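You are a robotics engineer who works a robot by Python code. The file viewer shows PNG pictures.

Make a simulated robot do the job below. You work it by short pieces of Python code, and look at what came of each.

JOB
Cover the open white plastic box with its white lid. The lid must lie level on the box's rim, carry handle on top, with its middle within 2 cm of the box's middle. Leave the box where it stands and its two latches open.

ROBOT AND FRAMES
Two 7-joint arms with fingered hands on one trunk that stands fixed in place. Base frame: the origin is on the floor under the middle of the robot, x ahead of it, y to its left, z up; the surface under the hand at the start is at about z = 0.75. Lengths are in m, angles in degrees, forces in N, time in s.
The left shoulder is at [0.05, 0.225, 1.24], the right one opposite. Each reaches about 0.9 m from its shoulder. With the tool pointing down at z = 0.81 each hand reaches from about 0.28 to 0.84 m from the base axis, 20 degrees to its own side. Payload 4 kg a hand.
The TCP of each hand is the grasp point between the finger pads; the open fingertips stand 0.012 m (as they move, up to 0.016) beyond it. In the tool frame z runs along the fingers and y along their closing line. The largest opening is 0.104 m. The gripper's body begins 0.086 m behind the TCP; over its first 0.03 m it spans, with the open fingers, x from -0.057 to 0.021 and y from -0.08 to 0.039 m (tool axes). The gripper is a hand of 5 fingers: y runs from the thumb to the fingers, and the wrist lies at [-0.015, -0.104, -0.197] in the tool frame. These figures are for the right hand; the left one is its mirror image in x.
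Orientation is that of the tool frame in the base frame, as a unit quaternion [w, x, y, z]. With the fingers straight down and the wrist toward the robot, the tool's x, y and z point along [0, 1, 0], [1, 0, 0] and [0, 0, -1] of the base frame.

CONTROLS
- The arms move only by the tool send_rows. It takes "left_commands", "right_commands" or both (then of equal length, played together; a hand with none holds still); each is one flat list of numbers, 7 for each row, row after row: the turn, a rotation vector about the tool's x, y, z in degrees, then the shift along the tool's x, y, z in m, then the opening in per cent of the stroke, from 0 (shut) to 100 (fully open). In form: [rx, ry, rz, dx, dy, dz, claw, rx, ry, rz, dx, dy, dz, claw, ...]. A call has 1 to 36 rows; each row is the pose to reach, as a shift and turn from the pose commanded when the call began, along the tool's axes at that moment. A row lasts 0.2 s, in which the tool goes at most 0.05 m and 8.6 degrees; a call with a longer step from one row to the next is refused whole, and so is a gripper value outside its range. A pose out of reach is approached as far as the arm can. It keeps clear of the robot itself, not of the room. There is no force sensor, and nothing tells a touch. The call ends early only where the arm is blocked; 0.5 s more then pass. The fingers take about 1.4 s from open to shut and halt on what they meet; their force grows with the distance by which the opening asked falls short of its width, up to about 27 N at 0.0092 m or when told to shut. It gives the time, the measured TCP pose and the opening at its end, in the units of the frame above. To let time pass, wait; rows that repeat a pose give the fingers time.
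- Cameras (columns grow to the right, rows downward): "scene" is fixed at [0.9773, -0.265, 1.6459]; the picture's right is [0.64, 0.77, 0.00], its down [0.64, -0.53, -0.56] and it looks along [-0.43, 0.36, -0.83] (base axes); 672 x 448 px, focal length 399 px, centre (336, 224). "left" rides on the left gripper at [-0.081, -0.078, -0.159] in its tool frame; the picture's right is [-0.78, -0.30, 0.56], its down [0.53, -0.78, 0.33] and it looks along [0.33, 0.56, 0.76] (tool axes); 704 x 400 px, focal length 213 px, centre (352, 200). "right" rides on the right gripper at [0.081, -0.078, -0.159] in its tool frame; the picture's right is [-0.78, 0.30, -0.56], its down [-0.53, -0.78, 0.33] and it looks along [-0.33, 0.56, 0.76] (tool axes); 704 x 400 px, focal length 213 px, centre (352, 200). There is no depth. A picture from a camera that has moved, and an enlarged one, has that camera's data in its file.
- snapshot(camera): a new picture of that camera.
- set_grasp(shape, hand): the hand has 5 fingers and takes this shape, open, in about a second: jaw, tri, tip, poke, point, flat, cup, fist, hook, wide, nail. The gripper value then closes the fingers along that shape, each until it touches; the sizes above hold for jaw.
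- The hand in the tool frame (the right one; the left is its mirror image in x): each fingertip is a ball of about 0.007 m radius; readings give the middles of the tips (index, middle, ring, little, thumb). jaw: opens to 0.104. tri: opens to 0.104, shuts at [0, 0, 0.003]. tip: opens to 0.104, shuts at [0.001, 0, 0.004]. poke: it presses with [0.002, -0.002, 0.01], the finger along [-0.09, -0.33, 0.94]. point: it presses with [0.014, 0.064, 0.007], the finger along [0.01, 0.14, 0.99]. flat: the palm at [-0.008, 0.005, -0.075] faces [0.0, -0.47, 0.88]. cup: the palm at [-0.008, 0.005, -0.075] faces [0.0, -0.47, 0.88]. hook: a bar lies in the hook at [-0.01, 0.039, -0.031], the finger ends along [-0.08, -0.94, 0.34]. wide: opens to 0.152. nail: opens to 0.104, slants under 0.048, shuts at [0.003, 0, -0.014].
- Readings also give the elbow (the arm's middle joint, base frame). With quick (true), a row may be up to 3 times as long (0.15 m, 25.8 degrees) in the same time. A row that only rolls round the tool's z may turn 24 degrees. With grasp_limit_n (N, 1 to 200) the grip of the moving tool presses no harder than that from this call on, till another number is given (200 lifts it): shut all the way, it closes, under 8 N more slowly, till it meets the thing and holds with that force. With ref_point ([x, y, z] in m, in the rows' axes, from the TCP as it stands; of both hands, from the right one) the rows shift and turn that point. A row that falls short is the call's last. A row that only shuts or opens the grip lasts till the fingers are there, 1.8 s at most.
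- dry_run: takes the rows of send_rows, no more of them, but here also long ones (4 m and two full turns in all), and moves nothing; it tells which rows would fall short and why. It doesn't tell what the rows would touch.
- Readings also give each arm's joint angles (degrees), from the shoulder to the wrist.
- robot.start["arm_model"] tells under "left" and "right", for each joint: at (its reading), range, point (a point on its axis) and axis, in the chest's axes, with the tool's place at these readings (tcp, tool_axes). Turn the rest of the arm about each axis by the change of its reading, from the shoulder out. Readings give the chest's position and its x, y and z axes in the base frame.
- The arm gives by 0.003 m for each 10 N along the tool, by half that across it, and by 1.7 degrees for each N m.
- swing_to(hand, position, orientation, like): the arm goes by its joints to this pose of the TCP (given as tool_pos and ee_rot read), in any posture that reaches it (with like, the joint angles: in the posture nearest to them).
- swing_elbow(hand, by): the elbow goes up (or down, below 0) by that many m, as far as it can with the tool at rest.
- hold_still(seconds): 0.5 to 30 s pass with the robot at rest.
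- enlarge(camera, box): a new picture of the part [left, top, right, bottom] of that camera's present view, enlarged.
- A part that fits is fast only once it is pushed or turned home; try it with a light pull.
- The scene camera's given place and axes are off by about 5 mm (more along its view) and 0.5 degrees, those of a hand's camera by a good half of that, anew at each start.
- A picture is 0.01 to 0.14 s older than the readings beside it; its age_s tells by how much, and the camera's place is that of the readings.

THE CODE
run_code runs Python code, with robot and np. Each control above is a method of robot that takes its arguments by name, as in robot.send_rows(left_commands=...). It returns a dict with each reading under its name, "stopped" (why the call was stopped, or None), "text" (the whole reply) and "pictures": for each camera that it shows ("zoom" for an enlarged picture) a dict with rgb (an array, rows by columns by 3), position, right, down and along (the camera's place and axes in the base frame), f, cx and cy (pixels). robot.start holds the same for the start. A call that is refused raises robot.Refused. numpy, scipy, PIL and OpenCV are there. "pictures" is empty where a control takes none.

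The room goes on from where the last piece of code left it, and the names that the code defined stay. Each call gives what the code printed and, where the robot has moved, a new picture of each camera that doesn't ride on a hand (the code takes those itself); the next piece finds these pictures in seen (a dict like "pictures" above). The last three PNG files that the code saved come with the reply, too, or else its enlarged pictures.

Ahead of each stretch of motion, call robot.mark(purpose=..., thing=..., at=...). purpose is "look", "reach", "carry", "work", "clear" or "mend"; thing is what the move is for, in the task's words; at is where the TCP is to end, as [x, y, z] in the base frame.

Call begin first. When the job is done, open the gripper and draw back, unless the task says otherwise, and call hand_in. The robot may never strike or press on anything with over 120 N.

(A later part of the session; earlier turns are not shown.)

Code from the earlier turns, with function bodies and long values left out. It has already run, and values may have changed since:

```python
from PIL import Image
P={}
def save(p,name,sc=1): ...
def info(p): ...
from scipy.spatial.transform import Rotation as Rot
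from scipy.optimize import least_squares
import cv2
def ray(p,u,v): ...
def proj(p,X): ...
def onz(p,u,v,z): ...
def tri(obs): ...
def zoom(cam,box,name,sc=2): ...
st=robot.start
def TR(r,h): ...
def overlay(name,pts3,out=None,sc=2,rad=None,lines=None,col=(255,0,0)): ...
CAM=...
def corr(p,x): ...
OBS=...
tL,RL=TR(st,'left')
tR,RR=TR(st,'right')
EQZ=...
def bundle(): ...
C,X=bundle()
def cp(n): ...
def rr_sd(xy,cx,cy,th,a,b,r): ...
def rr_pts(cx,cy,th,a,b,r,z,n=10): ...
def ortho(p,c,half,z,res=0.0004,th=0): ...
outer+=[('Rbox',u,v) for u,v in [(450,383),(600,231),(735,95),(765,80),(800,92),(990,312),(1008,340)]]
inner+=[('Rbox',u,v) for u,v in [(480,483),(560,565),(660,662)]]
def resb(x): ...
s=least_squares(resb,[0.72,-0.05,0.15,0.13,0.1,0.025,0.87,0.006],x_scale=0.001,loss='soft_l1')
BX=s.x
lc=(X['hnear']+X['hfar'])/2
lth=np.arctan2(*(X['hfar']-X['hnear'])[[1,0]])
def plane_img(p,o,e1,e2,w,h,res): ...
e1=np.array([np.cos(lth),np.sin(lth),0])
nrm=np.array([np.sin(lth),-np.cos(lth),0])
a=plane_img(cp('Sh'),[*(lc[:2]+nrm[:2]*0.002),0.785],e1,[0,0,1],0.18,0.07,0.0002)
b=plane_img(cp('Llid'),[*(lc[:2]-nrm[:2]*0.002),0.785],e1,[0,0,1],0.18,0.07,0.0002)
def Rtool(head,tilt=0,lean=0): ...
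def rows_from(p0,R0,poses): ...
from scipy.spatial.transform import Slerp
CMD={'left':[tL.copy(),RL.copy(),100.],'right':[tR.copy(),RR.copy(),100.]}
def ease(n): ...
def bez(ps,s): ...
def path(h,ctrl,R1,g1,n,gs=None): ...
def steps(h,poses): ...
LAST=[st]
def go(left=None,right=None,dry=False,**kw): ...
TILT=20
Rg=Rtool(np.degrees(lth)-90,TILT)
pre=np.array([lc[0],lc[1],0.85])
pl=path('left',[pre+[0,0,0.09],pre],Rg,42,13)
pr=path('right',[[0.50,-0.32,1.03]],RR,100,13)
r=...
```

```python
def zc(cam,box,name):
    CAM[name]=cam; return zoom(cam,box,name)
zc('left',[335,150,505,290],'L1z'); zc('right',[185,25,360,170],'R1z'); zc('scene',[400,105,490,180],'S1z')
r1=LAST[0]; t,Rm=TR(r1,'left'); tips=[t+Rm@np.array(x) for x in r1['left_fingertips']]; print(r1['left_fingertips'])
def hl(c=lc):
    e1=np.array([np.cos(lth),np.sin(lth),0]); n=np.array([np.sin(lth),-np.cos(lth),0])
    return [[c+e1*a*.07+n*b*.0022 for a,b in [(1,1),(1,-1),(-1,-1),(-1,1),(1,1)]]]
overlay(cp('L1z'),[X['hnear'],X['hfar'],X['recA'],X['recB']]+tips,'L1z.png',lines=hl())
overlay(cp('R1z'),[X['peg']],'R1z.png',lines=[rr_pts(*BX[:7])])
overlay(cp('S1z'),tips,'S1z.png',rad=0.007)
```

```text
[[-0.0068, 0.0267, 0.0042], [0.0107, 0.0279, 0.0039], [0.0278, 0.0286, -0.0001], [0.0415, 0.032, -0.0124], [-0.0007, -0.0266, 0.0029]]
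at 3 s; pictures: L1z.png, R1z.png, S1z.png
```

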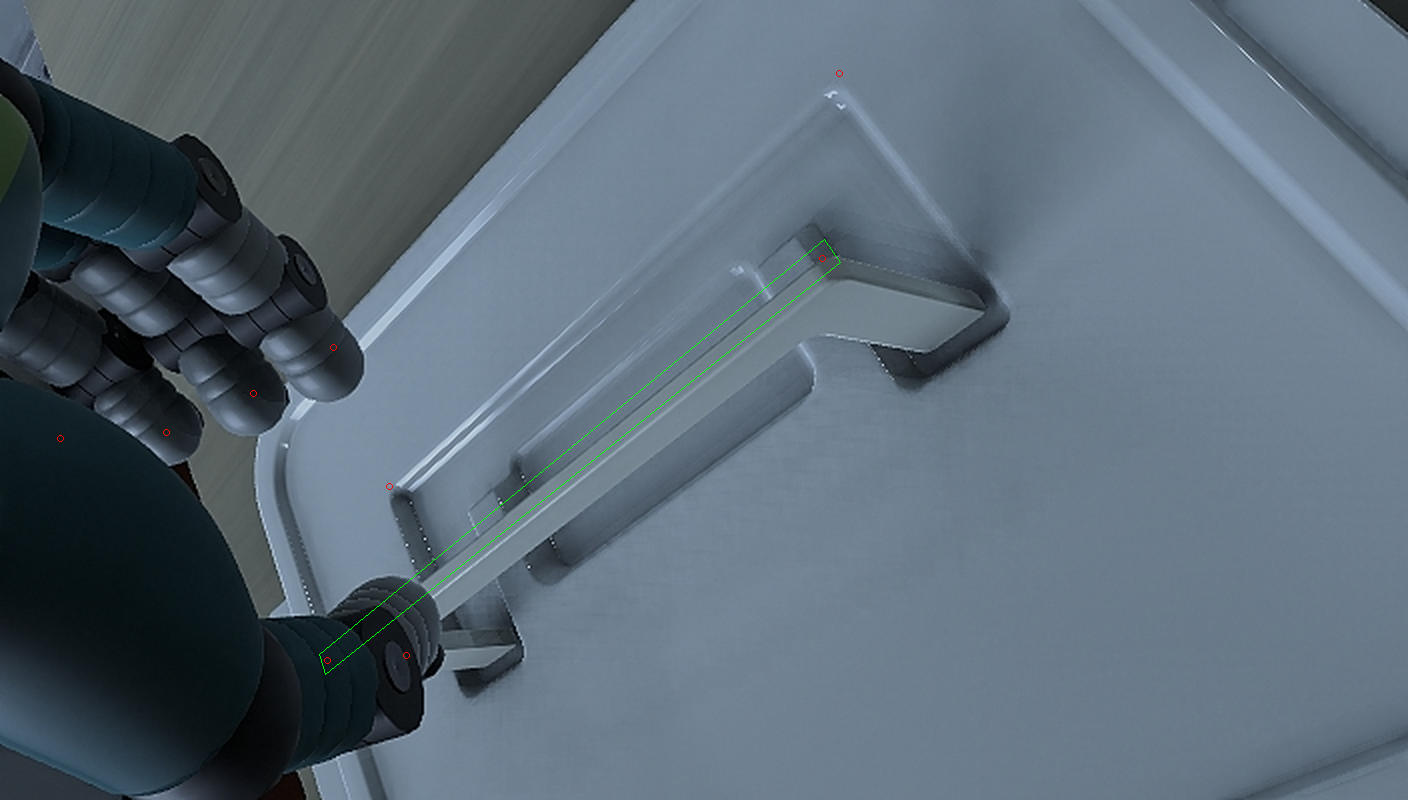

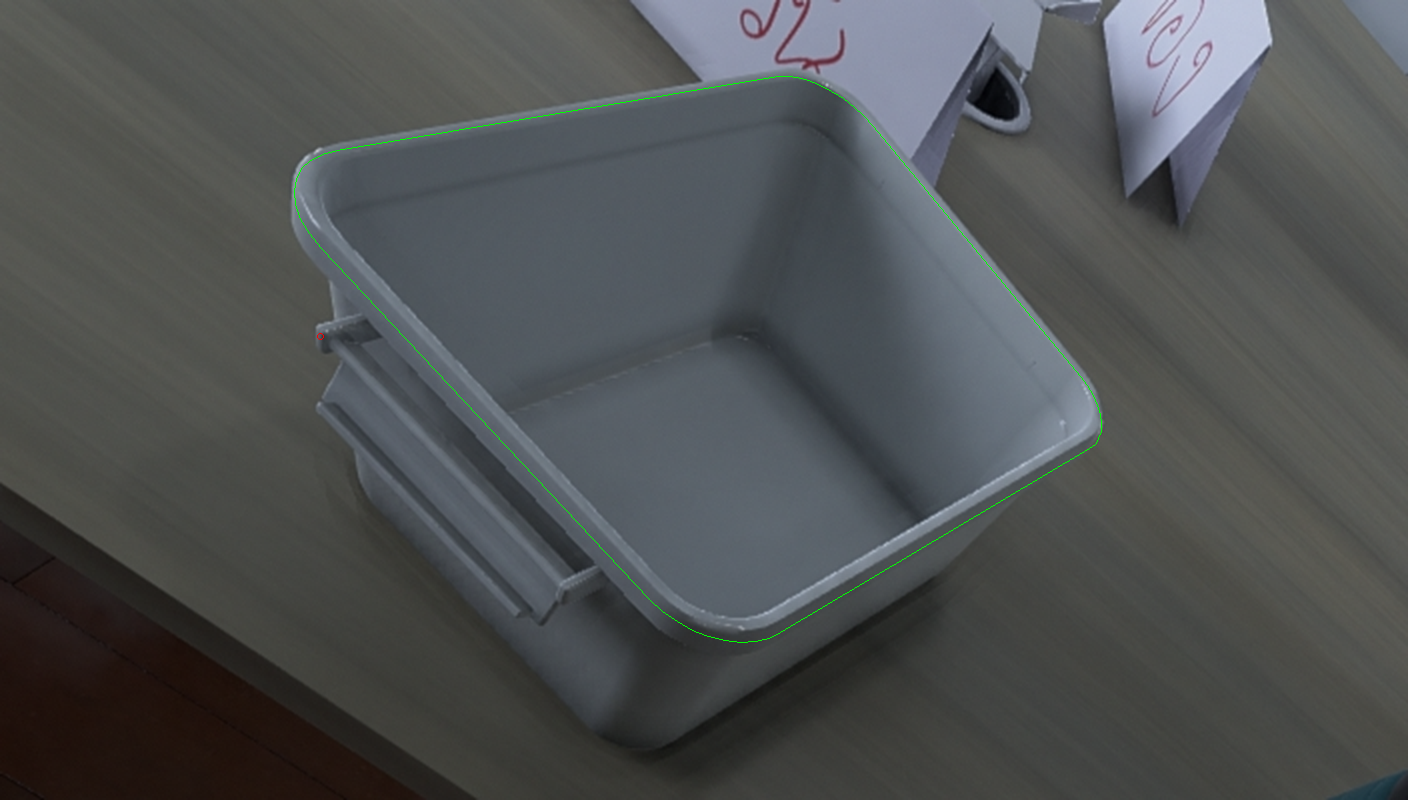

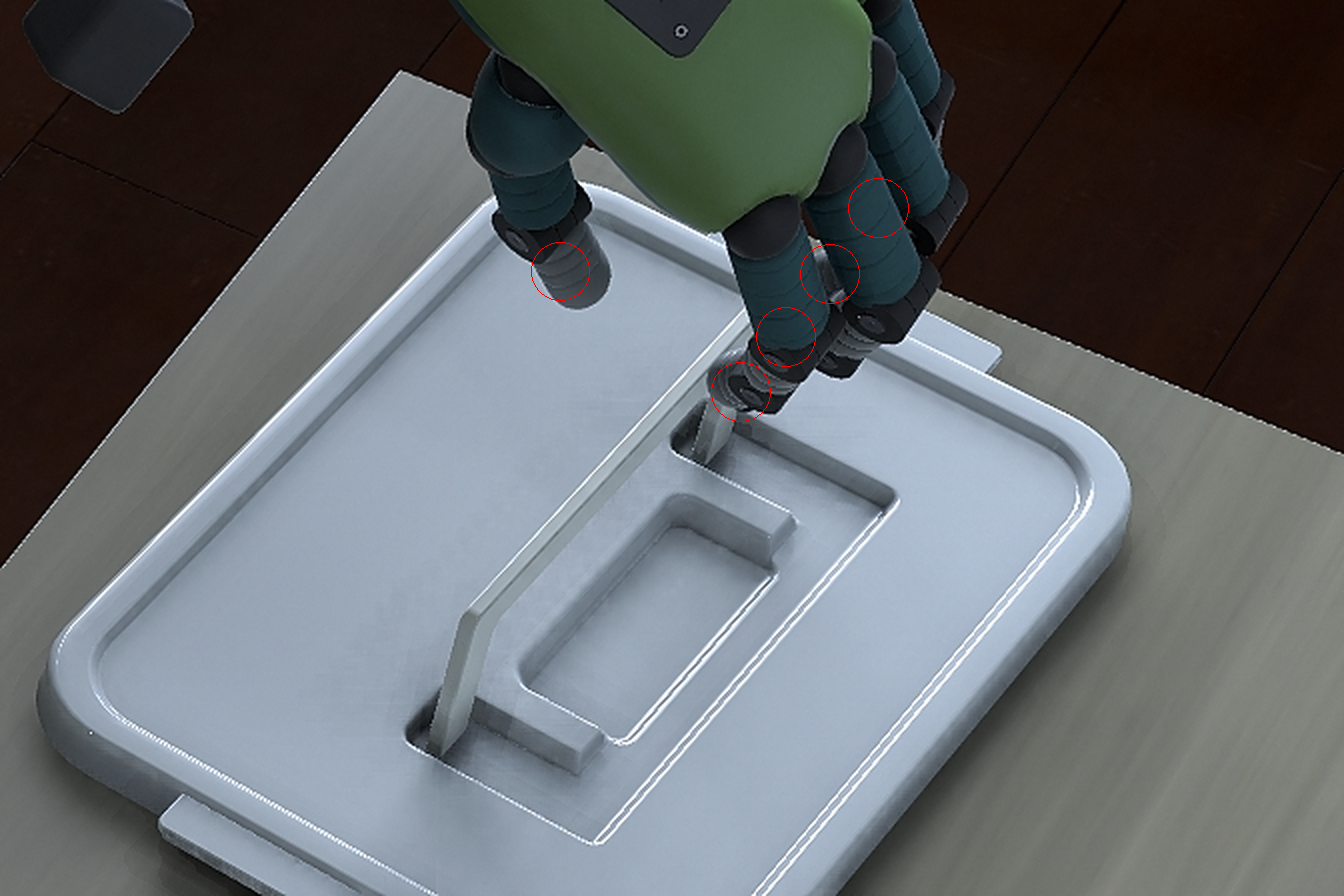

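```python
OBS['hnear'].append(('L1z',831,271,4)); OBS['recA'].append(('L1z',832,90,5)); OBS['recB'].append(('L1z',393,487,4))
OBS['tabA'].append(('L1',997,240,2)); OBS['tabB'].append(('L1',1154,374,2))
OBS['peg'].append(('R1z',321,331,4)); OBS['cTopR'].append(('R1z',992,22,3)); OBS['loop2'].append(('R1z',756,24,2)); OBS['cBotL'].append(('R1',505,36,1.5))
OBS['peg2']=[('Sb1',296,470,4),('R1z',564,586,4)]; EQZ.append(('peg','peg2'))
C,X=bundle()
outer+=[('R1z',u,v) for u,v in [(330,145),(500,116),(700,82),(785,69),(830,82),(870,119),(960,213),(1070,346)]]
inner+=[('R1z',u,v) for u,v in [(335,224),(510,412),(680,594),(735,617),(780,606),(920,522),(1070,435)]]
s=least_squares(resb,BX,x_scale=0.001,loss='soft_l1'); BX=s.x
print(BX,np.degrees(BX[2]),np.round(s.fun,1))
lc=(X['hnear']+X['hfar'])/2; lth=np.arctan2(*(X['hfar']-X['hnear'])[[1,0]]); print(lc,np.degrees(lth))
overlay(cp('L1z'),[X['hnear'],X['hfar'],X['recA'],X['recB']]+tips,'L1z.png',lines=hl(lc))
overlay(cp('R1z'),[X['peg']],'R1z.png',lines=[rr_pts(*BX[:7])])
ims=[ortho(cp(n),lc[:2],0.16,0.765,0.0005,lth) for n in ['lid0','L1']]
Image.fromarray(np.hstack(ims)).save('ol.png')
```

```text
cost 17.60374629243902 166 1.7502112506045355
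scene [ 0.5563  0.9193 -2.8144] [ 0.0144 -0.1592  0.1965]
left [ 0.4173 -0.4811 -2.6045] [-0.315  -0.0105  0.4162]
right [ 5.2506 -1.7051  2.8535] [ 0.0394 -0.1404  0.0131]
hnear [0.533  0.4458 0.8029] [array([-0.8,  0.5]), array([1.7, 5.1]), array([2. , 0.7]), array([-4.7, -0.2])]
hfar [0.5068 0.5806 0.8029] [array([ 0.1, -0.6]), array([ 0.4, -0.2])]
tabA [0.5901 0.3884 0.759 ] [array([-6.5,  3.4]), array([-3.6,  1.7]), array([-0.5, -1.3]), array([-0.3, -0.8])]
tabB [0.5094 0.3727 0.759 ] [array([2.2, 3.2]), array([-3.2,  0.3]), array([-7.7, -1.7]), array([ 1.2, -0.6])]
recA [0.582  0.4498 0.7586] [array([ 0.3, -1.2]), array([-1.8,  1.4]), array([ 0.3, -3.1]), array([ 6.2, -4.8])]
recB [0.5531 0.5962 0.7588] [array([0.3, 4.5]), array([-0.5, -0.9]), array([-1.5,  0.8]), array([0. , 2.4])]
tcorner [0.3536 0.6242 0.752 ] [array([-0.7, -0. ]), array([-0.4, -0.4])]
cTopL [0.9435 0.2247 0.8767] [array([-0.6,  0.1]), array([-0.2,  0.6]), array([ 1.4, -0.9])]
cTopR [0.965  0.0469 0.8768] [array([-0.8,  0.1]), array([-0.8, -1. ]), array([2. , 1.3])]
cBotL [0.9126 0.2209 0.752 ] [array([-0.5, -0.2]), array([ 0. , -0.1]), array([-0.2, -1.3]), array([1.1, 1.1])]
cBotR [0.9345 0.043  0.7521] [array([-0.8,  0.4]), array([-0.8, -0.4]), array([-0.6,  0.1])]
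cBackL [0.9756 0.2284 0.7519] [array([ 0.1, -0.4]), array([ 0.1, -0.2])]
loop1 [0.9296 0.169  0.7918] [array([ 0.9, -0.3]), array([0.8, 0.3]), array([-0.1,  0.4])]
loop2 [0.9327 0.1415 0.7901] [array([ 1.4, -1.3]), array([ 0.1, -0.4]), array([ 1. , -0.3]), array([-2.3,  2.7])]
loop3 [0.938  0.105  0.7935] [array([ 1.4, -0.3]), array([0.7, 0.5]), array([ 0.2, -0.1])]
start [0.9364 0.204  0.8373] [array([-0.1,  0.1]), array([-0.2, -0.4]), array([-0.5,  0. ])]
peg [ 0.5924 -0.0217  0.86  ] [array([-0.3, -0.6]), array([ 0.8, -1.2]), array([-0.2,  0.7])]
peg2 [ 0.5986 -0.1163  0.8601] [array([0.2, 0.2]), array([-0.3,  0.3])]
[ 0.7323 -0.0612  0.0611  0.1226  0.0928  0.0286  0.872   0.0058] 3.4982385546275045 [-0.   0.5 -0.3 -0.4  0.4 -0.2 -0.5 -0.6 -0.6  0.3  0.2 -0.5 -0.5  0.
  1.5  0.9  0.6 -0.2 -0.4 -2.6 -0.6  0.1  0.1  0.3  0.   0.3 -2.4  4.4
  4.5 -0.1  0.2 -0.2 -0.   0.4  0.2  0.2  0.2  0.1 -0.1 -0.1  0.1  0.4
  0.2  0.7  0.  -0.4 -0.9 -0.5  0.   0.5 -0.4 -0.7]
[0.5199 0.5132 0.8029] 101.0002720419142
at 3 s; pictures: L1z.png, R1z.png, ol.png
```

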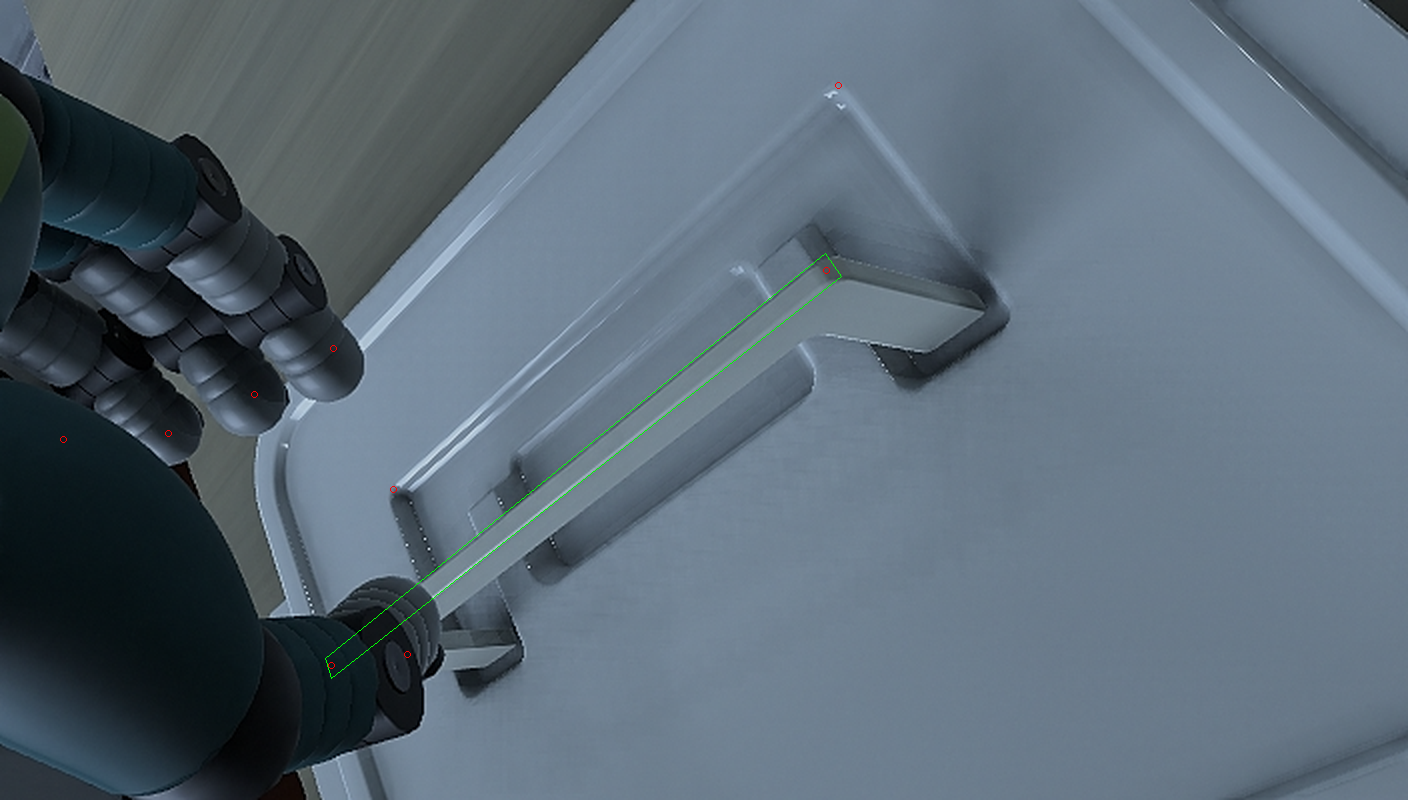

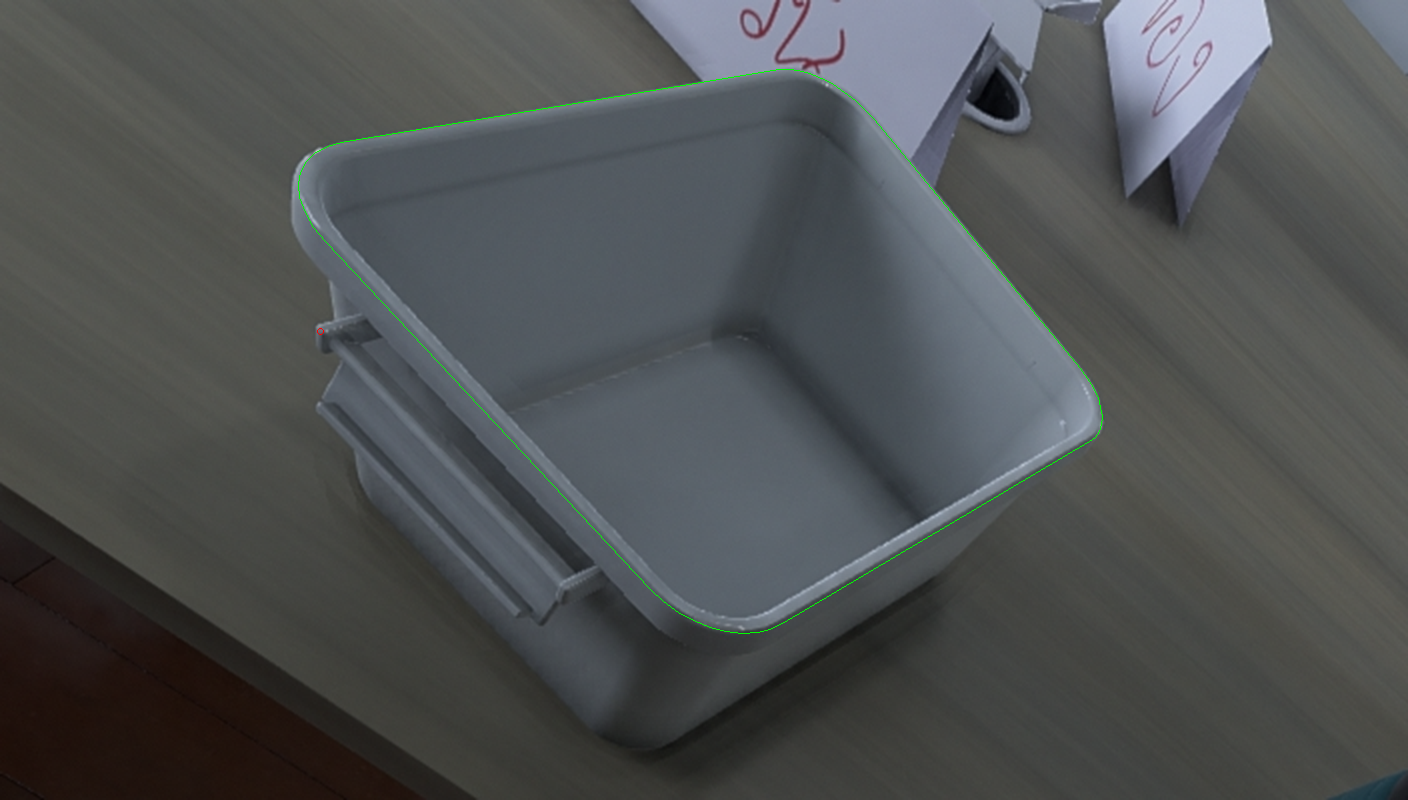

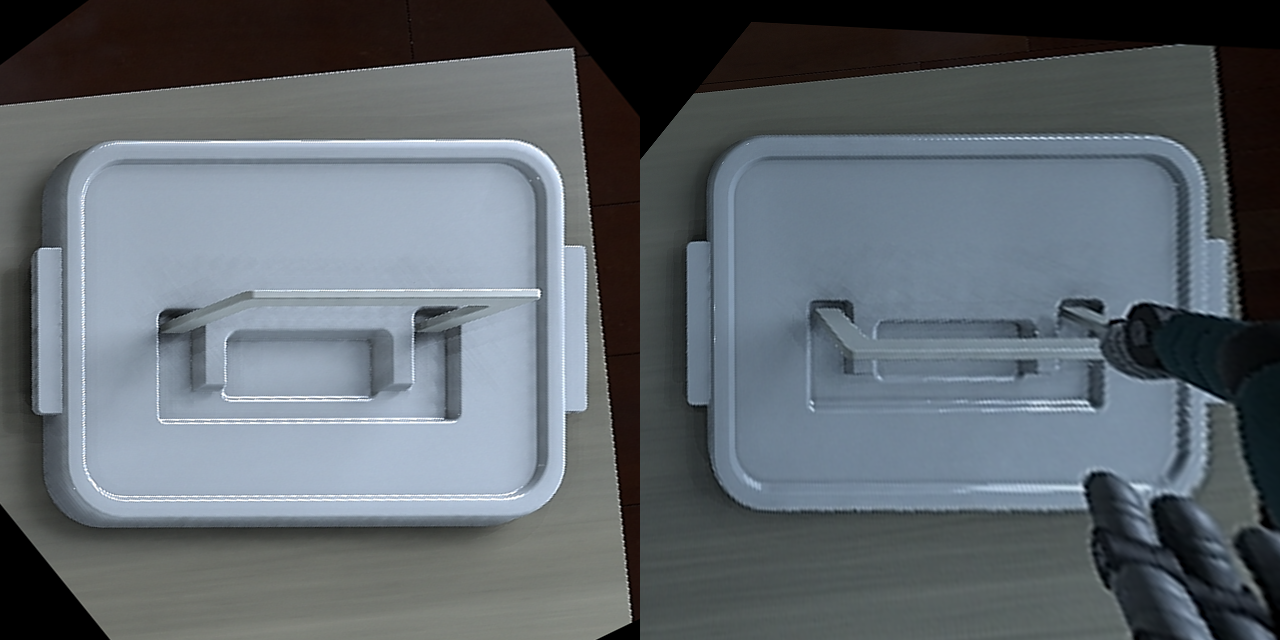

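```python
gp=np.array([0.5210,0.5120,0.7998])
robot.mark(purpose='reach',thing='carry handle of the white lid',at=[float(x) for x in gp])
pl=path('left',[gp],Rg,28,6)
pl+=[(gp,Rg,0)]
r=go(pl,grasp_limit_n=20)
print(r['left_fingertips'])
zc('left',[335,150,505,290],'L2z'); zc('scene',[385,105,495,200],'S2z')
P['L2']=robot.snapshot(camera='left')['pictures']['left']; CAM['L2']='left'; save(P['L2'],'L2.png',2)
```

```text
left max step (np.float64(0.012551065475422885), np.float64(1.248833467462816e-14))
left pos [0.5212 0.5103 0.8004] err mm [ 0.2 -1.7  0.6] rot err [0.1432 0.0014 0.1836] open 0.0 joints [14.1, 57.8, -28.8, 92.0, 20.0, -58.7, 35.4] elbow [0.1133, 0.5138, 1.0553]
stopped None time 6.0
[[-0.0066, 0.0035, 0.0038], [0.0109, 0.0069, 0.0031], [0.0272, 0.0025, 0.0009], [0.0435, 0.0033, -0.0122], [0.0, -0.0108, 0.0045]]
at 6 s; pictures: scene, L2z.png, S2z.png, L2.png
```

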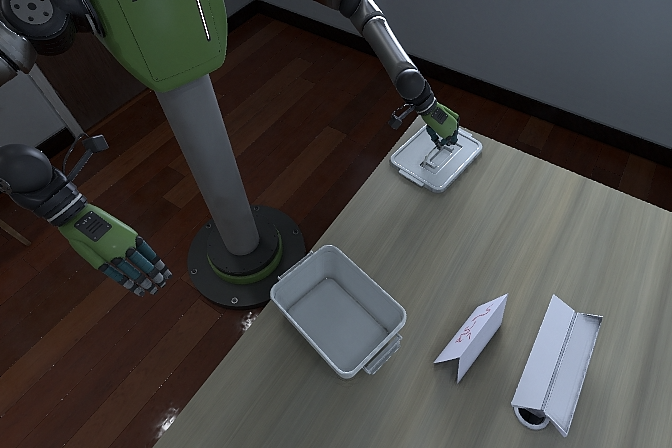

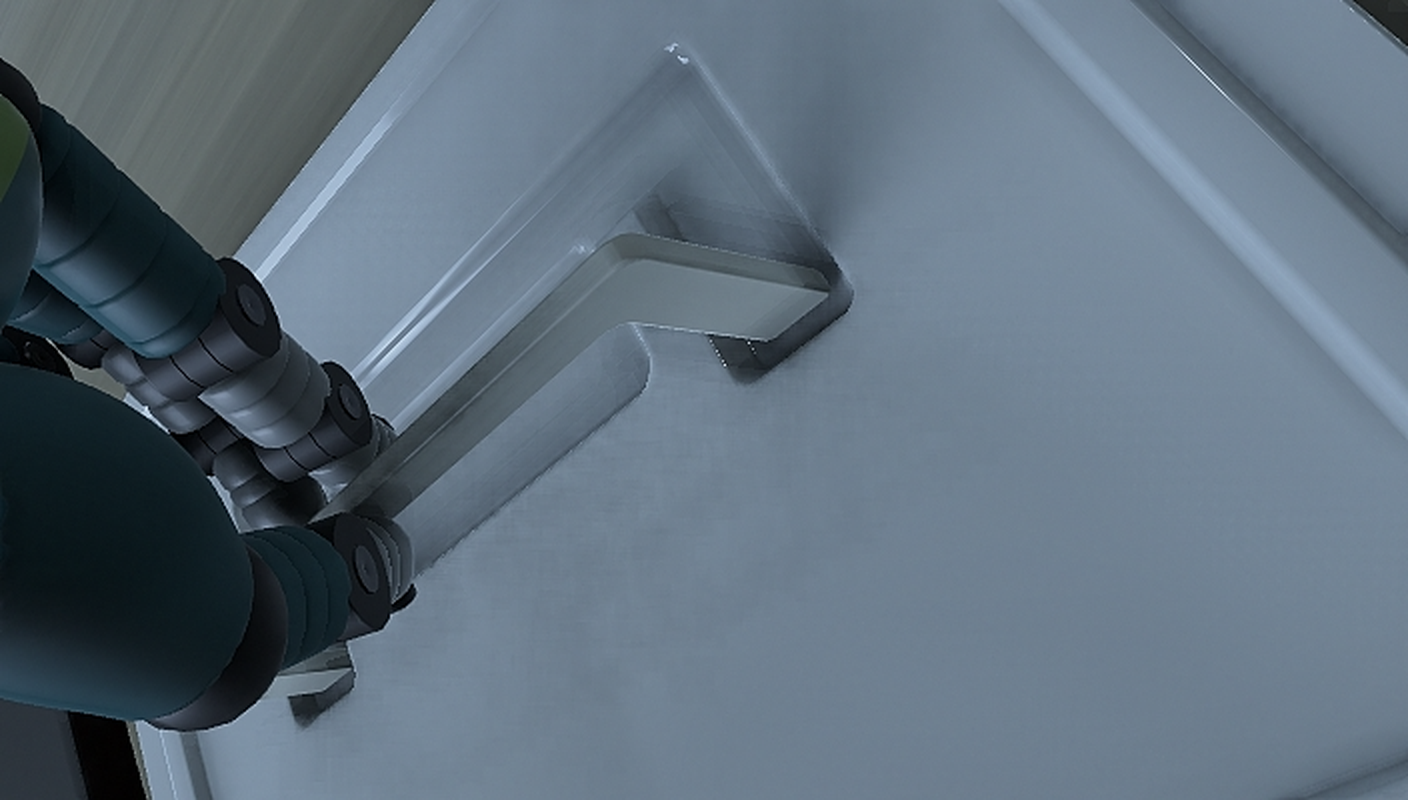

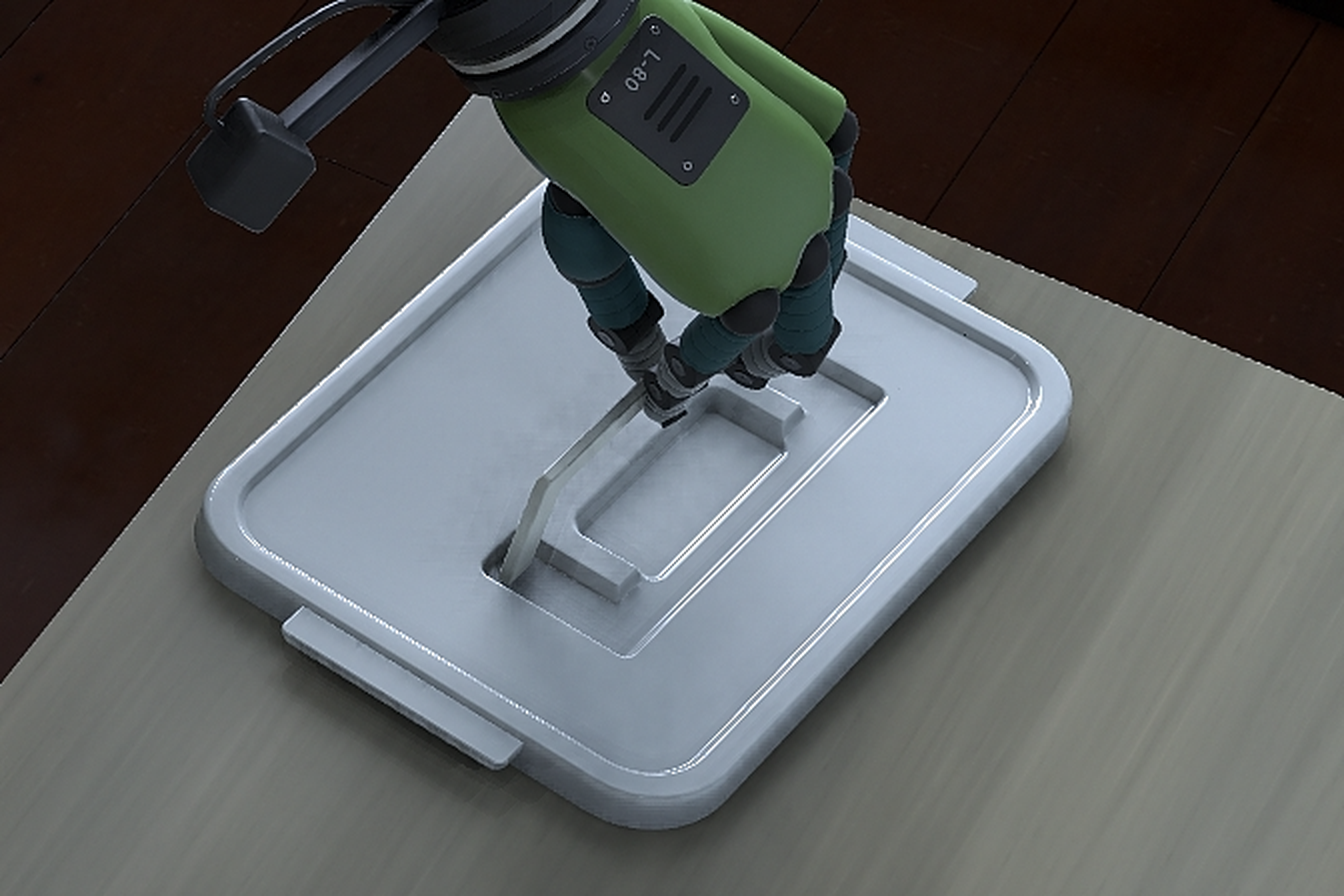

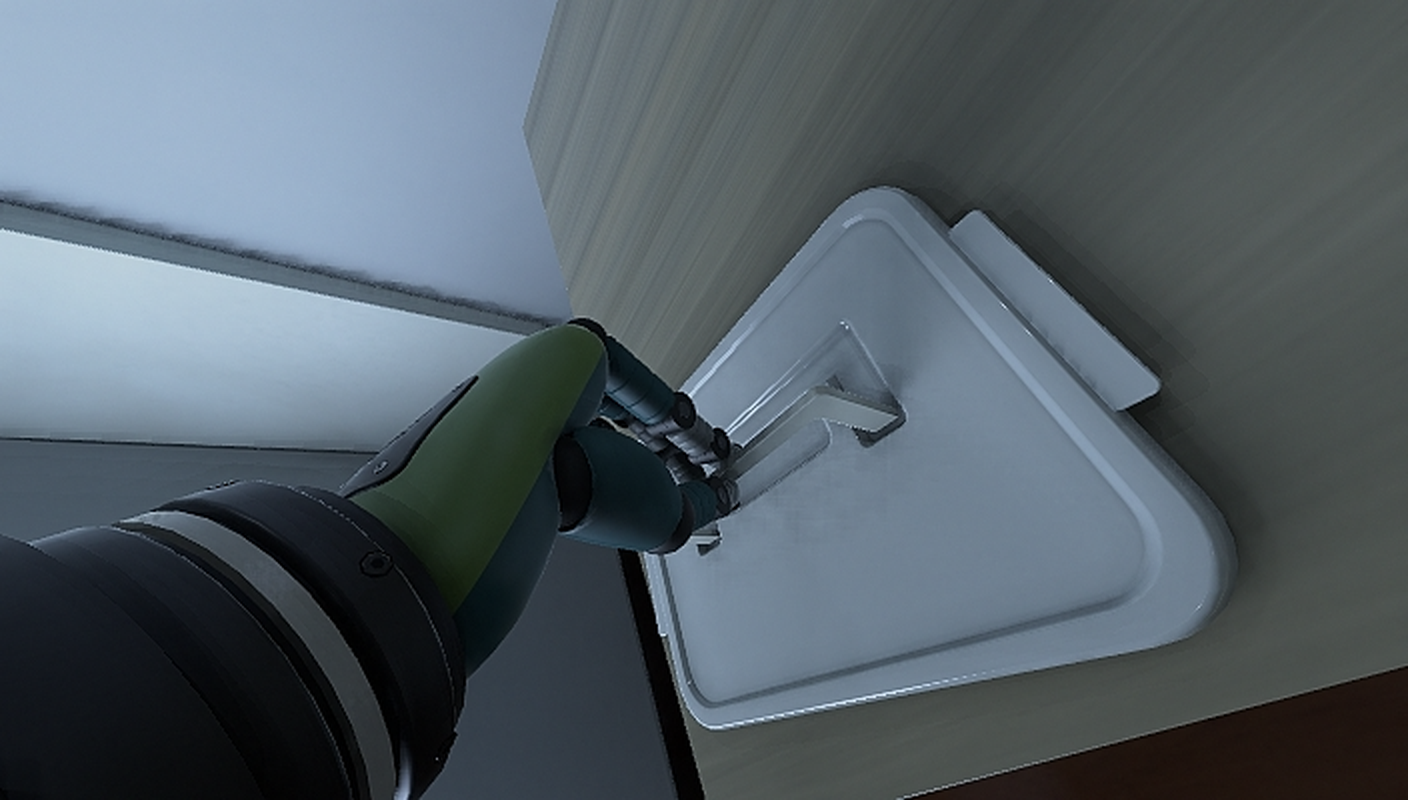

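```python
def T3(obs): return tri([(cp(n),u/2,v/2) for n,u,v in obs])
new={'tabA':[('S2z',503,768),('L2',978,210)],'tabB':[('S2z',282,629),('L2',1161,387)],'recA':[('S2z',628,657),('L2z',674,42)],'hnear':[('S2z',544,479),('L2z',624,246)]}
for k,o in new.items(): print(k,X[k],*T3(o))
print('recB',X['recB'],onz(cp('S2z'),886/2,395/2,X['recB'][2]))
ims=[ortho(cp(n),lc[:2],0.16,0.762,0.0005,lth) for n in ['lid0','S2z']]
ims2=[ortho(cp(n),lc[:2],0.16,0.762,0.0005,lth) for n in ['L1','L2']]
Image.fromarray(np.vstack([np.hstack(ims),np.hstack(ims2)])).save('ol.png')
```

```text
tabA [0.5901 0.3884 0.759 ] [0.5791 0.3819 0.7597] [0.0004 0.0004]
tabB [0.5094 0.3727 0.759 ] [0.4978 0.3699 0.7609] [0.0004 0.0004]
recA [0.582  0.4498 0.7586] [0.5758 0.4439 0.7649] [0.0031 0.0031]
hnear [0.533  0.4458 0.8029] [0.5301 0.4415 0.8057] [0.0006 0.0006]
recB [0.5531 0.5962 0.7588] [0.5512 0.5926 0.7588]
at 6 s; pictures: ol.png
```

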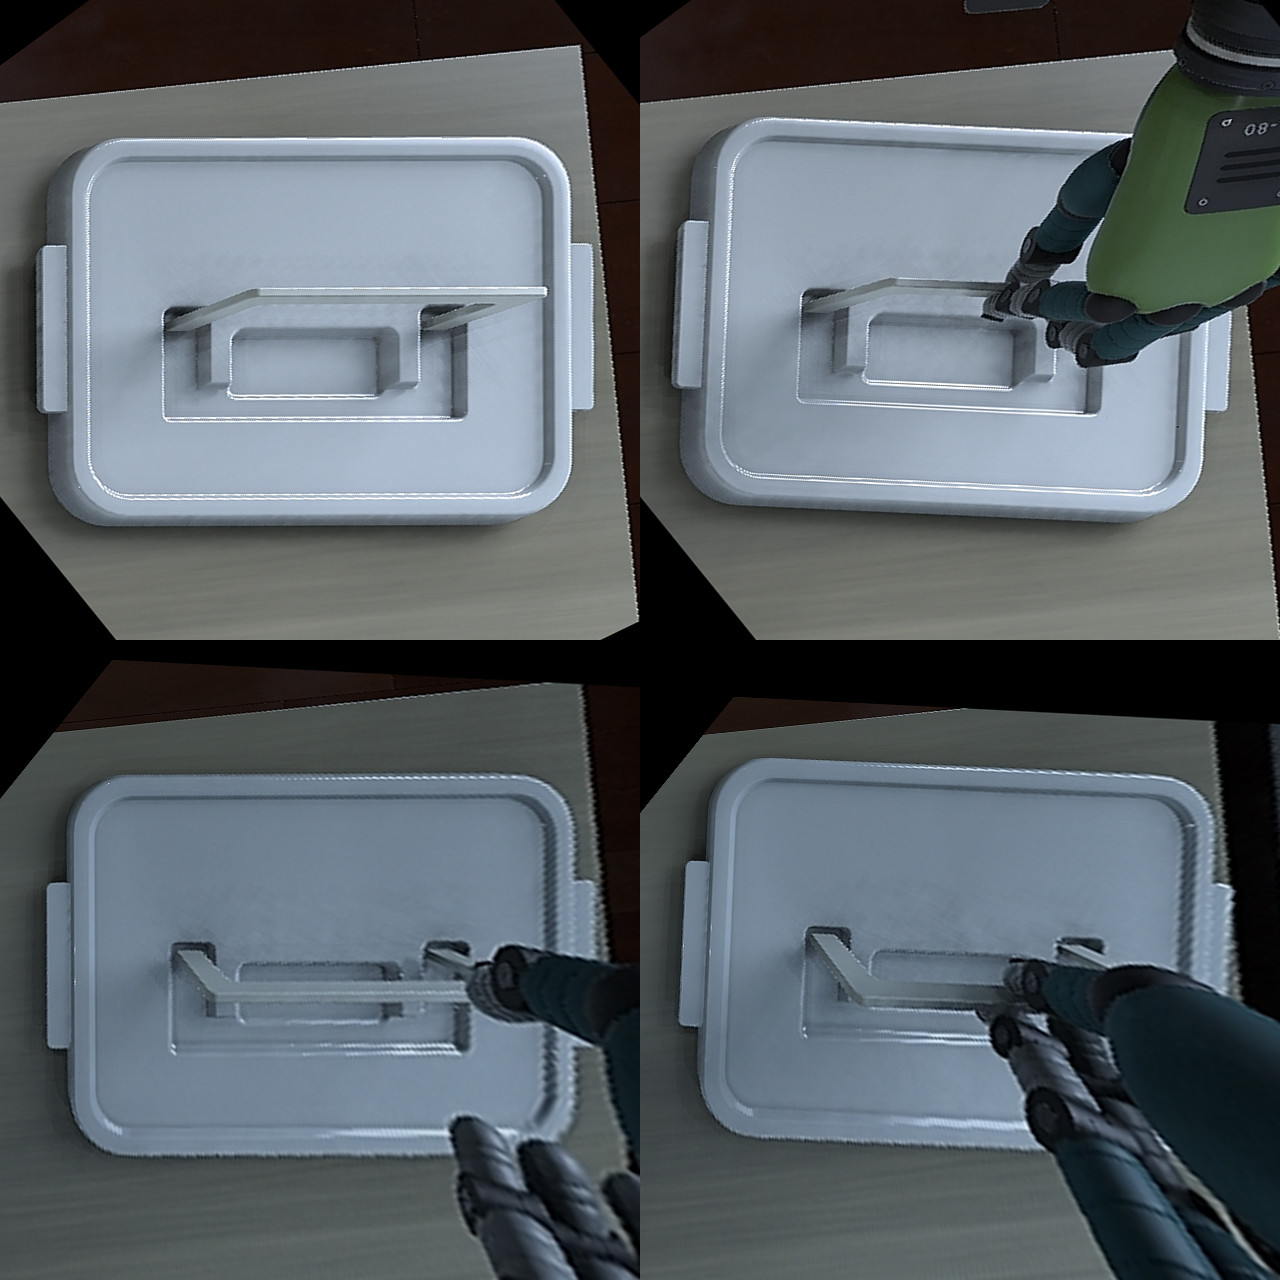

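```python
up=gp+[0,-0.01,0.11]
robot.mark(purpose='carry',thing='white lid',at=[float(x) for x in up])
pl=path('left',[gp+[0,0,0.05],up],Rg,0,8)
r=go(pl)
print(r['left_fingertips'])
zc('left',[335,150,505,290],'L3z'); zc('scene',[385,75,505,185],'S3z')
P['L3']=robot.snapshot(camera='left')['pictures']['left']; CAM['L3']='left'; save(P['L3'],'L3.png',2)
```

```text
left max step (np.float64(0.021534694069150526), np.float64(1.4369697439649076e-15))
left pos [0.5202 0.5023 0.9103] err mm [-0.8  0.3  0.5] rot err [0.1432 0.0014 0.1836] open 0.0 joints [19.2, 65.6, -25.5, 103.6, 29.8, -70.7, 33.5] elbow [0.1172, 0.5388, 1.1039]
stopped None time 8.4
[[-0.0083, 0.0059, 0.0045], [0.0113, 0.0096, 0.0046], [0.0271, -0.0017, -0.0011], [0.0427, 0.002, -0.0121], [0.0, -0.0069, 0.0031]]
at 8 s; pictures: scene, L3z.png, S3z.png, L3.png
```

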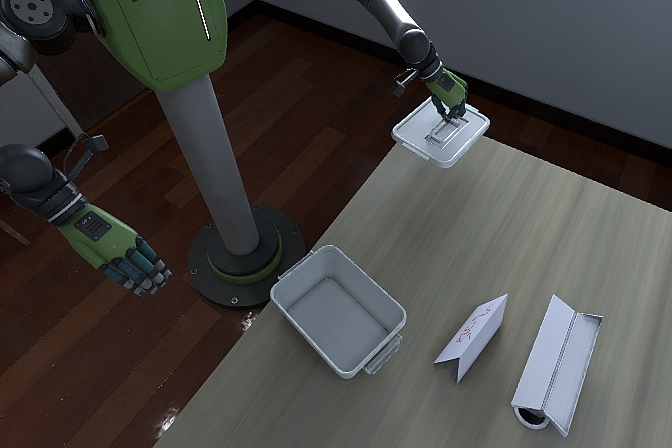

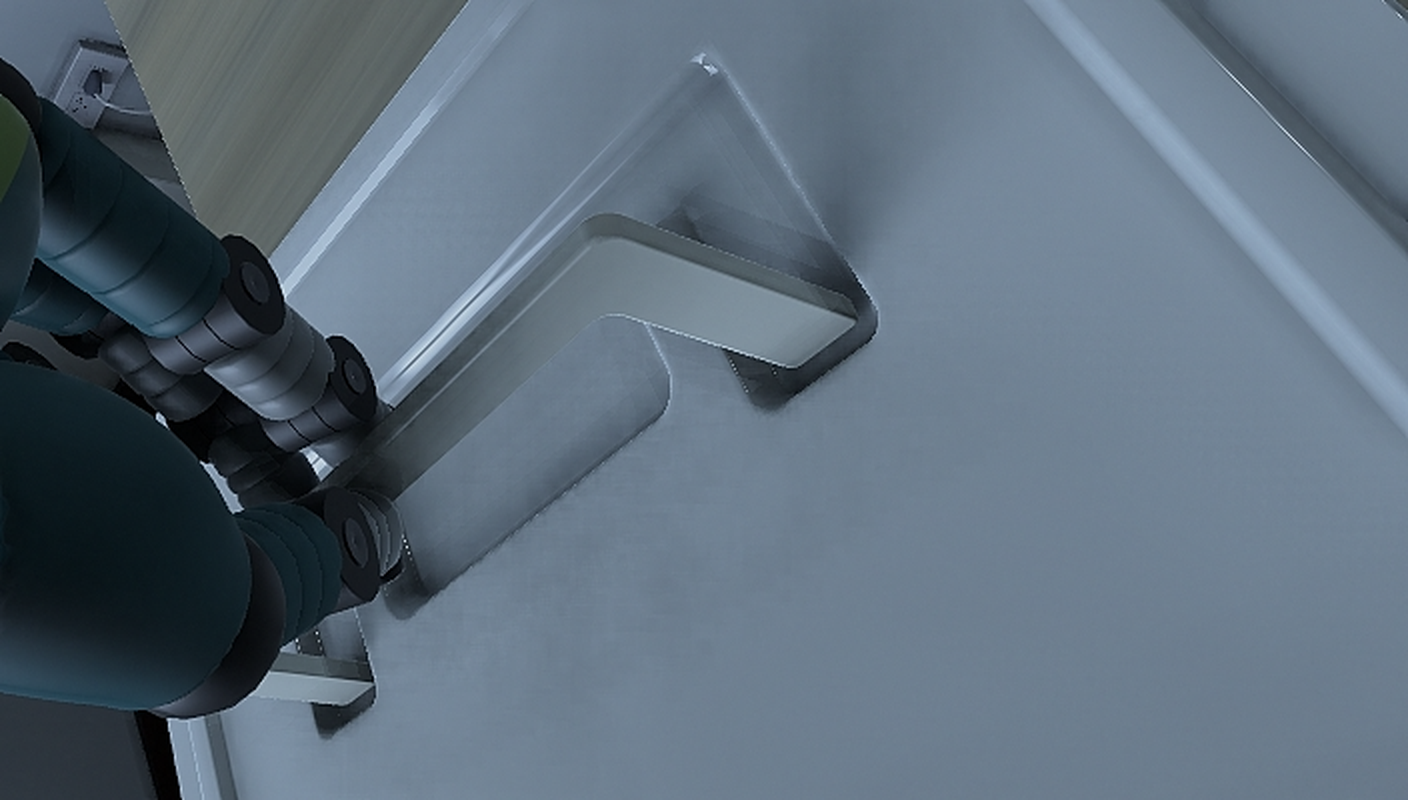

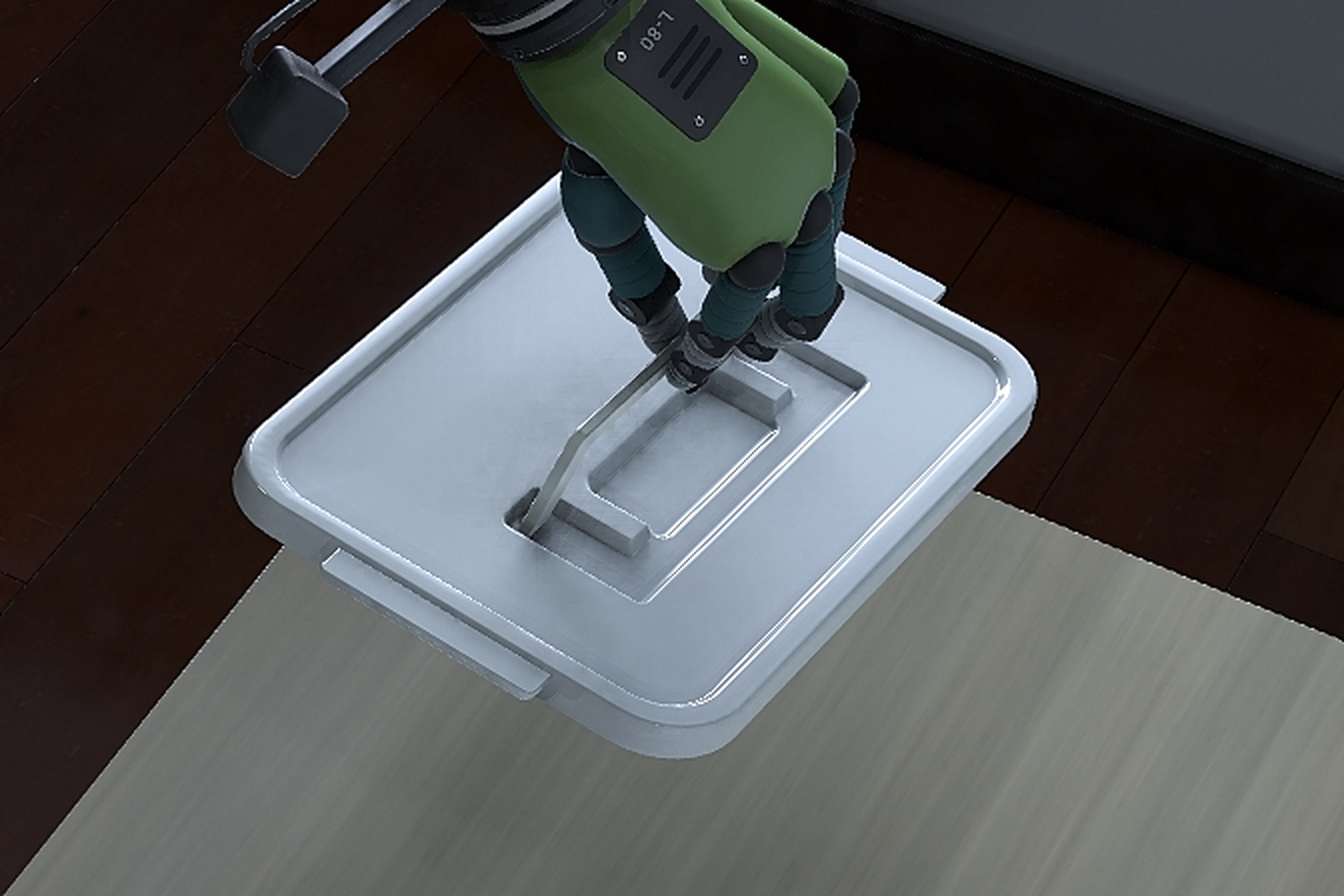

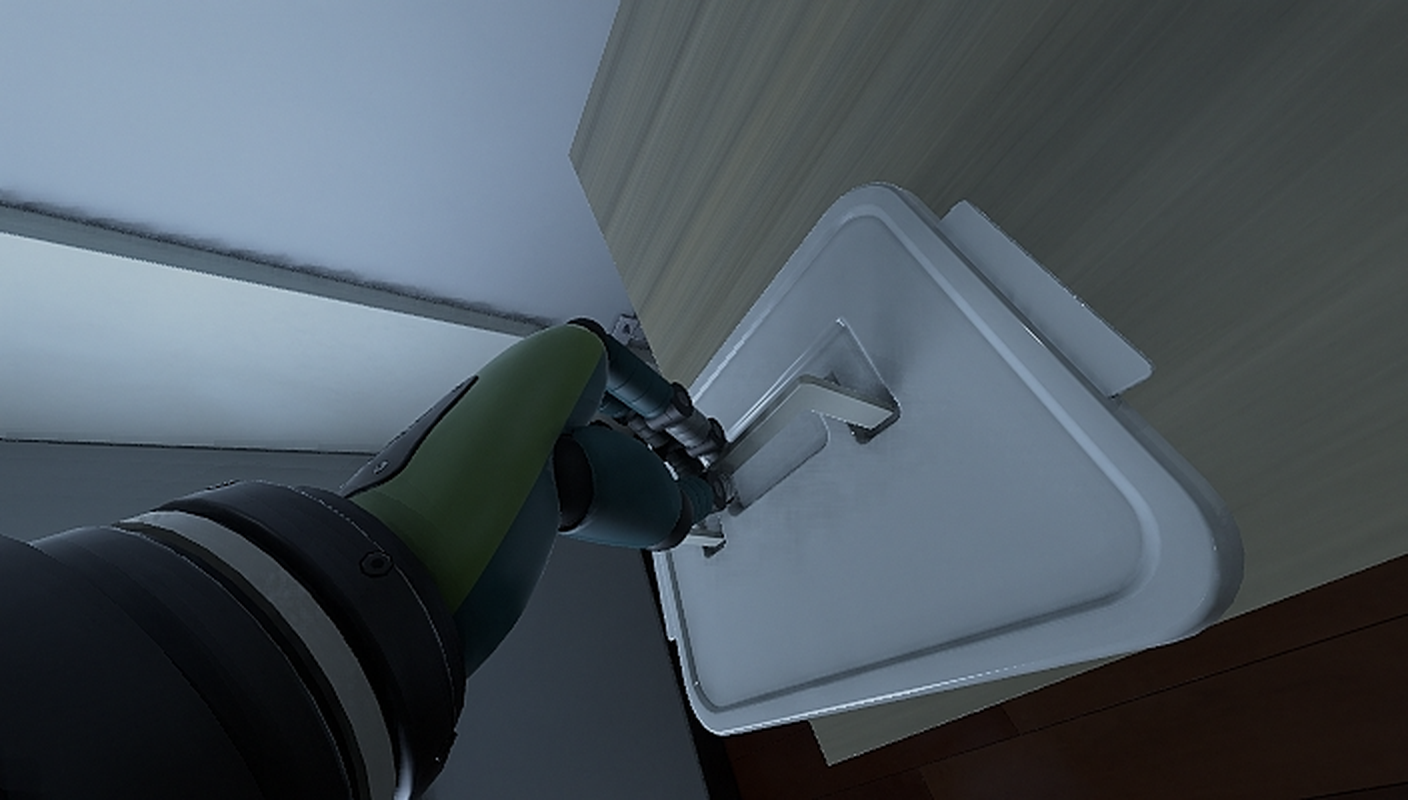

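```python
M0={k:X[k].copy() for k in ['tabA','tabB','recA','recB']}
M0['tabC']=onz(cp('Sh'),1162/2,197/2,X['tabA'][2]); M0['tabD']=onz(cp('Sh'),797/2,18/2,X['tabA'][2])
print('tabD check',T3([('Sh',797,18),('L1',722,622)]),M0['tabD'])
M0['slotN'],e=T3([('Sh',362,715),('Llid',829,386),('L1z',1010,318)]); print(M0['slotN'],e)
cen=np.mean([M0[k] for k in ['tabA','tabB','tabC','tabD']],0); 
d=(M0['tabC']+M0['tabD']-M0['tabA']-M0['tabB'])/2; th0=np.arctan2(d[1],d[0]); print(cen,np.degrees(th0),np.linalg.norm(d))
ZT=0.751
R0l=Rot.from_euler('z',th0).as_matrix(); o0=np.array([cen[0],cen[1],ZT])
ML={k:R0l.T@(v-o0) for k,v in M0.items()}
for k in ML: print(k,ML[k])
print('hnear',R0l.T@(X['hnear']-o0),'hfar',R0l.T@(X['hfar']-o0))
def fitlid(obs,p0,R0):
    def res(x):
        Rm=Rot.from_rotvec(x[3:]).as_matrix()@R0
        out=[]
        for k,n,u,v in obs:
            p=cp(n); Y=x[:3]+Rm@ML[k]; dist=(Y-p['position'])@p['along']
            out.append((proj(p,Y)-[u/2,v/2])*dist/p['f']*1000)
        return np.concatenate(out)
    s=least_squares(res,np.r_[p0,0,0,0],x_scale=0.001,loss='soft_l1')
    Rm=Rot.from_rotvec(s.x[3:]).as_matrix()@R0
    print('lid at',s.x[:3],'yaw,pitch,roll',Rot.from_matrix(Rm).as_euler('ZYX',degrees=True),'res mm',np.round(s.fun,1))
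    return s.x[:3],Rm
o2,R2=fitlid([('tabA','S2z',503,768),('tabA','L2',978,210),('tabB','S2z',282,629),('tabB','L2',1161,387),('recA','S2z',628,657),('recA','L2z',678,38),('recB','S2z',886,395),('tabC','S2z',976,286),('tabD','L2',661,635),('slotN','S2z',481,567),('slotN','L2z',854,297)],o0,R0l)
o3,R3=fitlid([('tabA','S3z',530,697),('tabA','L3',964,200),('tabB','S3z',321,569),('tabB','L3',1153,372),('recA','S3z',643,603),('recA','L3z',709,48),('recB','S3z',868,381),('tabC','S3z',945,288),('tabD','L3',671,640),('slotN','S3z',504,517),('slotN','L3z',878,322)],o0+[0,0,.11],R0l)
h2=T3([('S2z',544,479),('L2z',624,246)])[0]; h3=T3([('S3z',579,435),('L3z',600,225)])[0]
print('hnear in lid',R2.T@(h2-o2),R3.T@(h3-o3))
t,Rm=TR(LAST[0],'left'); print('tips in lid',[R3.T@(t+Rm@np.array(x)-o3) for x in LAST[0]['left_fingertips']])
```

```text
tabD check (array([0.4548, 0.6439, 0.7572]), array([0.0004, 0.0004])) [0.4556 0.6425 0.759 ]
[0.5276 0.4399 0.758 ] [0.0001 0.0005 0.0006]
[0.5227 0.5155 0.759 ] 101.3390602335999 0.27536710484076365
tabA [-0.1379 -0.0411  0.008 ]
tabB [-0.1374  0.0411  0.008 ]
recA [-0.0761 -0.0452  0.0076]
recB [ 0.0732 -0.0457  0.0078]
tabC [ 0.1377 -0.0408  0.008 ]
tabD [0.1377 0.0408 0.008 ]
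slotN [-0.0751  0.01    0.007 ]
hnear [-0.0703  0.0036  0.0519] hfar [0.0669 0.0028 0.0519]
lid at [0.5187 0.5114 0.7532] yaw,pitch,roll [98.5127  0.4082 -0.1005] res mm [-0.  -0.8 -1.1 -2.   0.6 -0.3  0.7 -0.8  0.2  0.   5.9  1.3  0.6  0.7
  0.8 -0.3 -0.1  0.4  0.4  0.3  5.3  5.4]
lid at [0.5164 0.5022 0.8615] yaw,pitch,roll [99.8475  3.023   2.9291] res mm [ 1.  -0.6  1.   0.1  1.3 -1.2  1.2 -0.4  0.6 -0.1  0.8 -0.1  0.6  0.3
  0.6 -0.2  0.3  0.7  0.7  0.6  1.2  0.9]
hnear in lid [-0.0712 -0.001   0.052 ] [-0.0711 -0.0031  0.0505]
tips in lid [array([-0.0088, -0.0077,  0.0418]), array([ 0.0093, -0.0106,  0.0495]), array([0.0213, 0.0016, 0.0604]), array([ 0.0314, -0.001 ,  0.0768]), array([-0.002 ,  0.0055,  0.0456])]
at 8 s; pictures: none, as the robot has not moved
```

```python
def hand_for(o_now,R_now,o_t,R_t):
    D=R_t@R_now.T
    return o_t+D@(CMD['left'][0]-o_now),D@CMD['left'][1]
Rb=Rot.from_euler('z',BX[2]).as_matrix()
pt,Rt=hand_for(o3,R3,np.array([BX[0],BX[1],BX[6]+0.022]),Rb)
print(pt,Rt)
p0=CMD['left'][0]
pl=path('left',[p0+[0.04,-0.12,0.09],pt+[-0.03,0.12,0.08],pt],Rt,0,28)
for p,Rm,g in pl[::3]: print(p)
r=go(pl,dry=True)
```

```text
[ 0.729  -0.0634  0.9423] [[ 0.9159  0.0829  0.3927]
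 [ 0.0967 -0.9952 -0.0156]
 [ 0.3895  0.0522 -0.9195]]
[0.5214 0.5009 0.9106]
[0.5276 0.4827 0.9227]
[0.5442 0.4374 0.9449]
[0.5738 0.36   0.9692]
[0.6142 0.2566 0.9867]
[0.6571 0.1455 0.9912]
[0.6928 0.0493 0.9821]
[ 0.7156 -0.0174  0.9649]
[ 0.7262 -0.0529  0.9488]
[ 0.729  -0.0634  0.9423]
left max step (np.float64(0.04018236769493843), np.float64(5.39339278342591))
every row is in reach
left fingertips at the last pose, as now bent (base frame): [[0.724, -0.07, 0.935], [0.741, -0.071, 0.944], [0.753, -0.058, 0.954], [0.764, -0.06, 0.971], [0.73, -0.056, 0.94]]
at 8 s; pictures: scene
```

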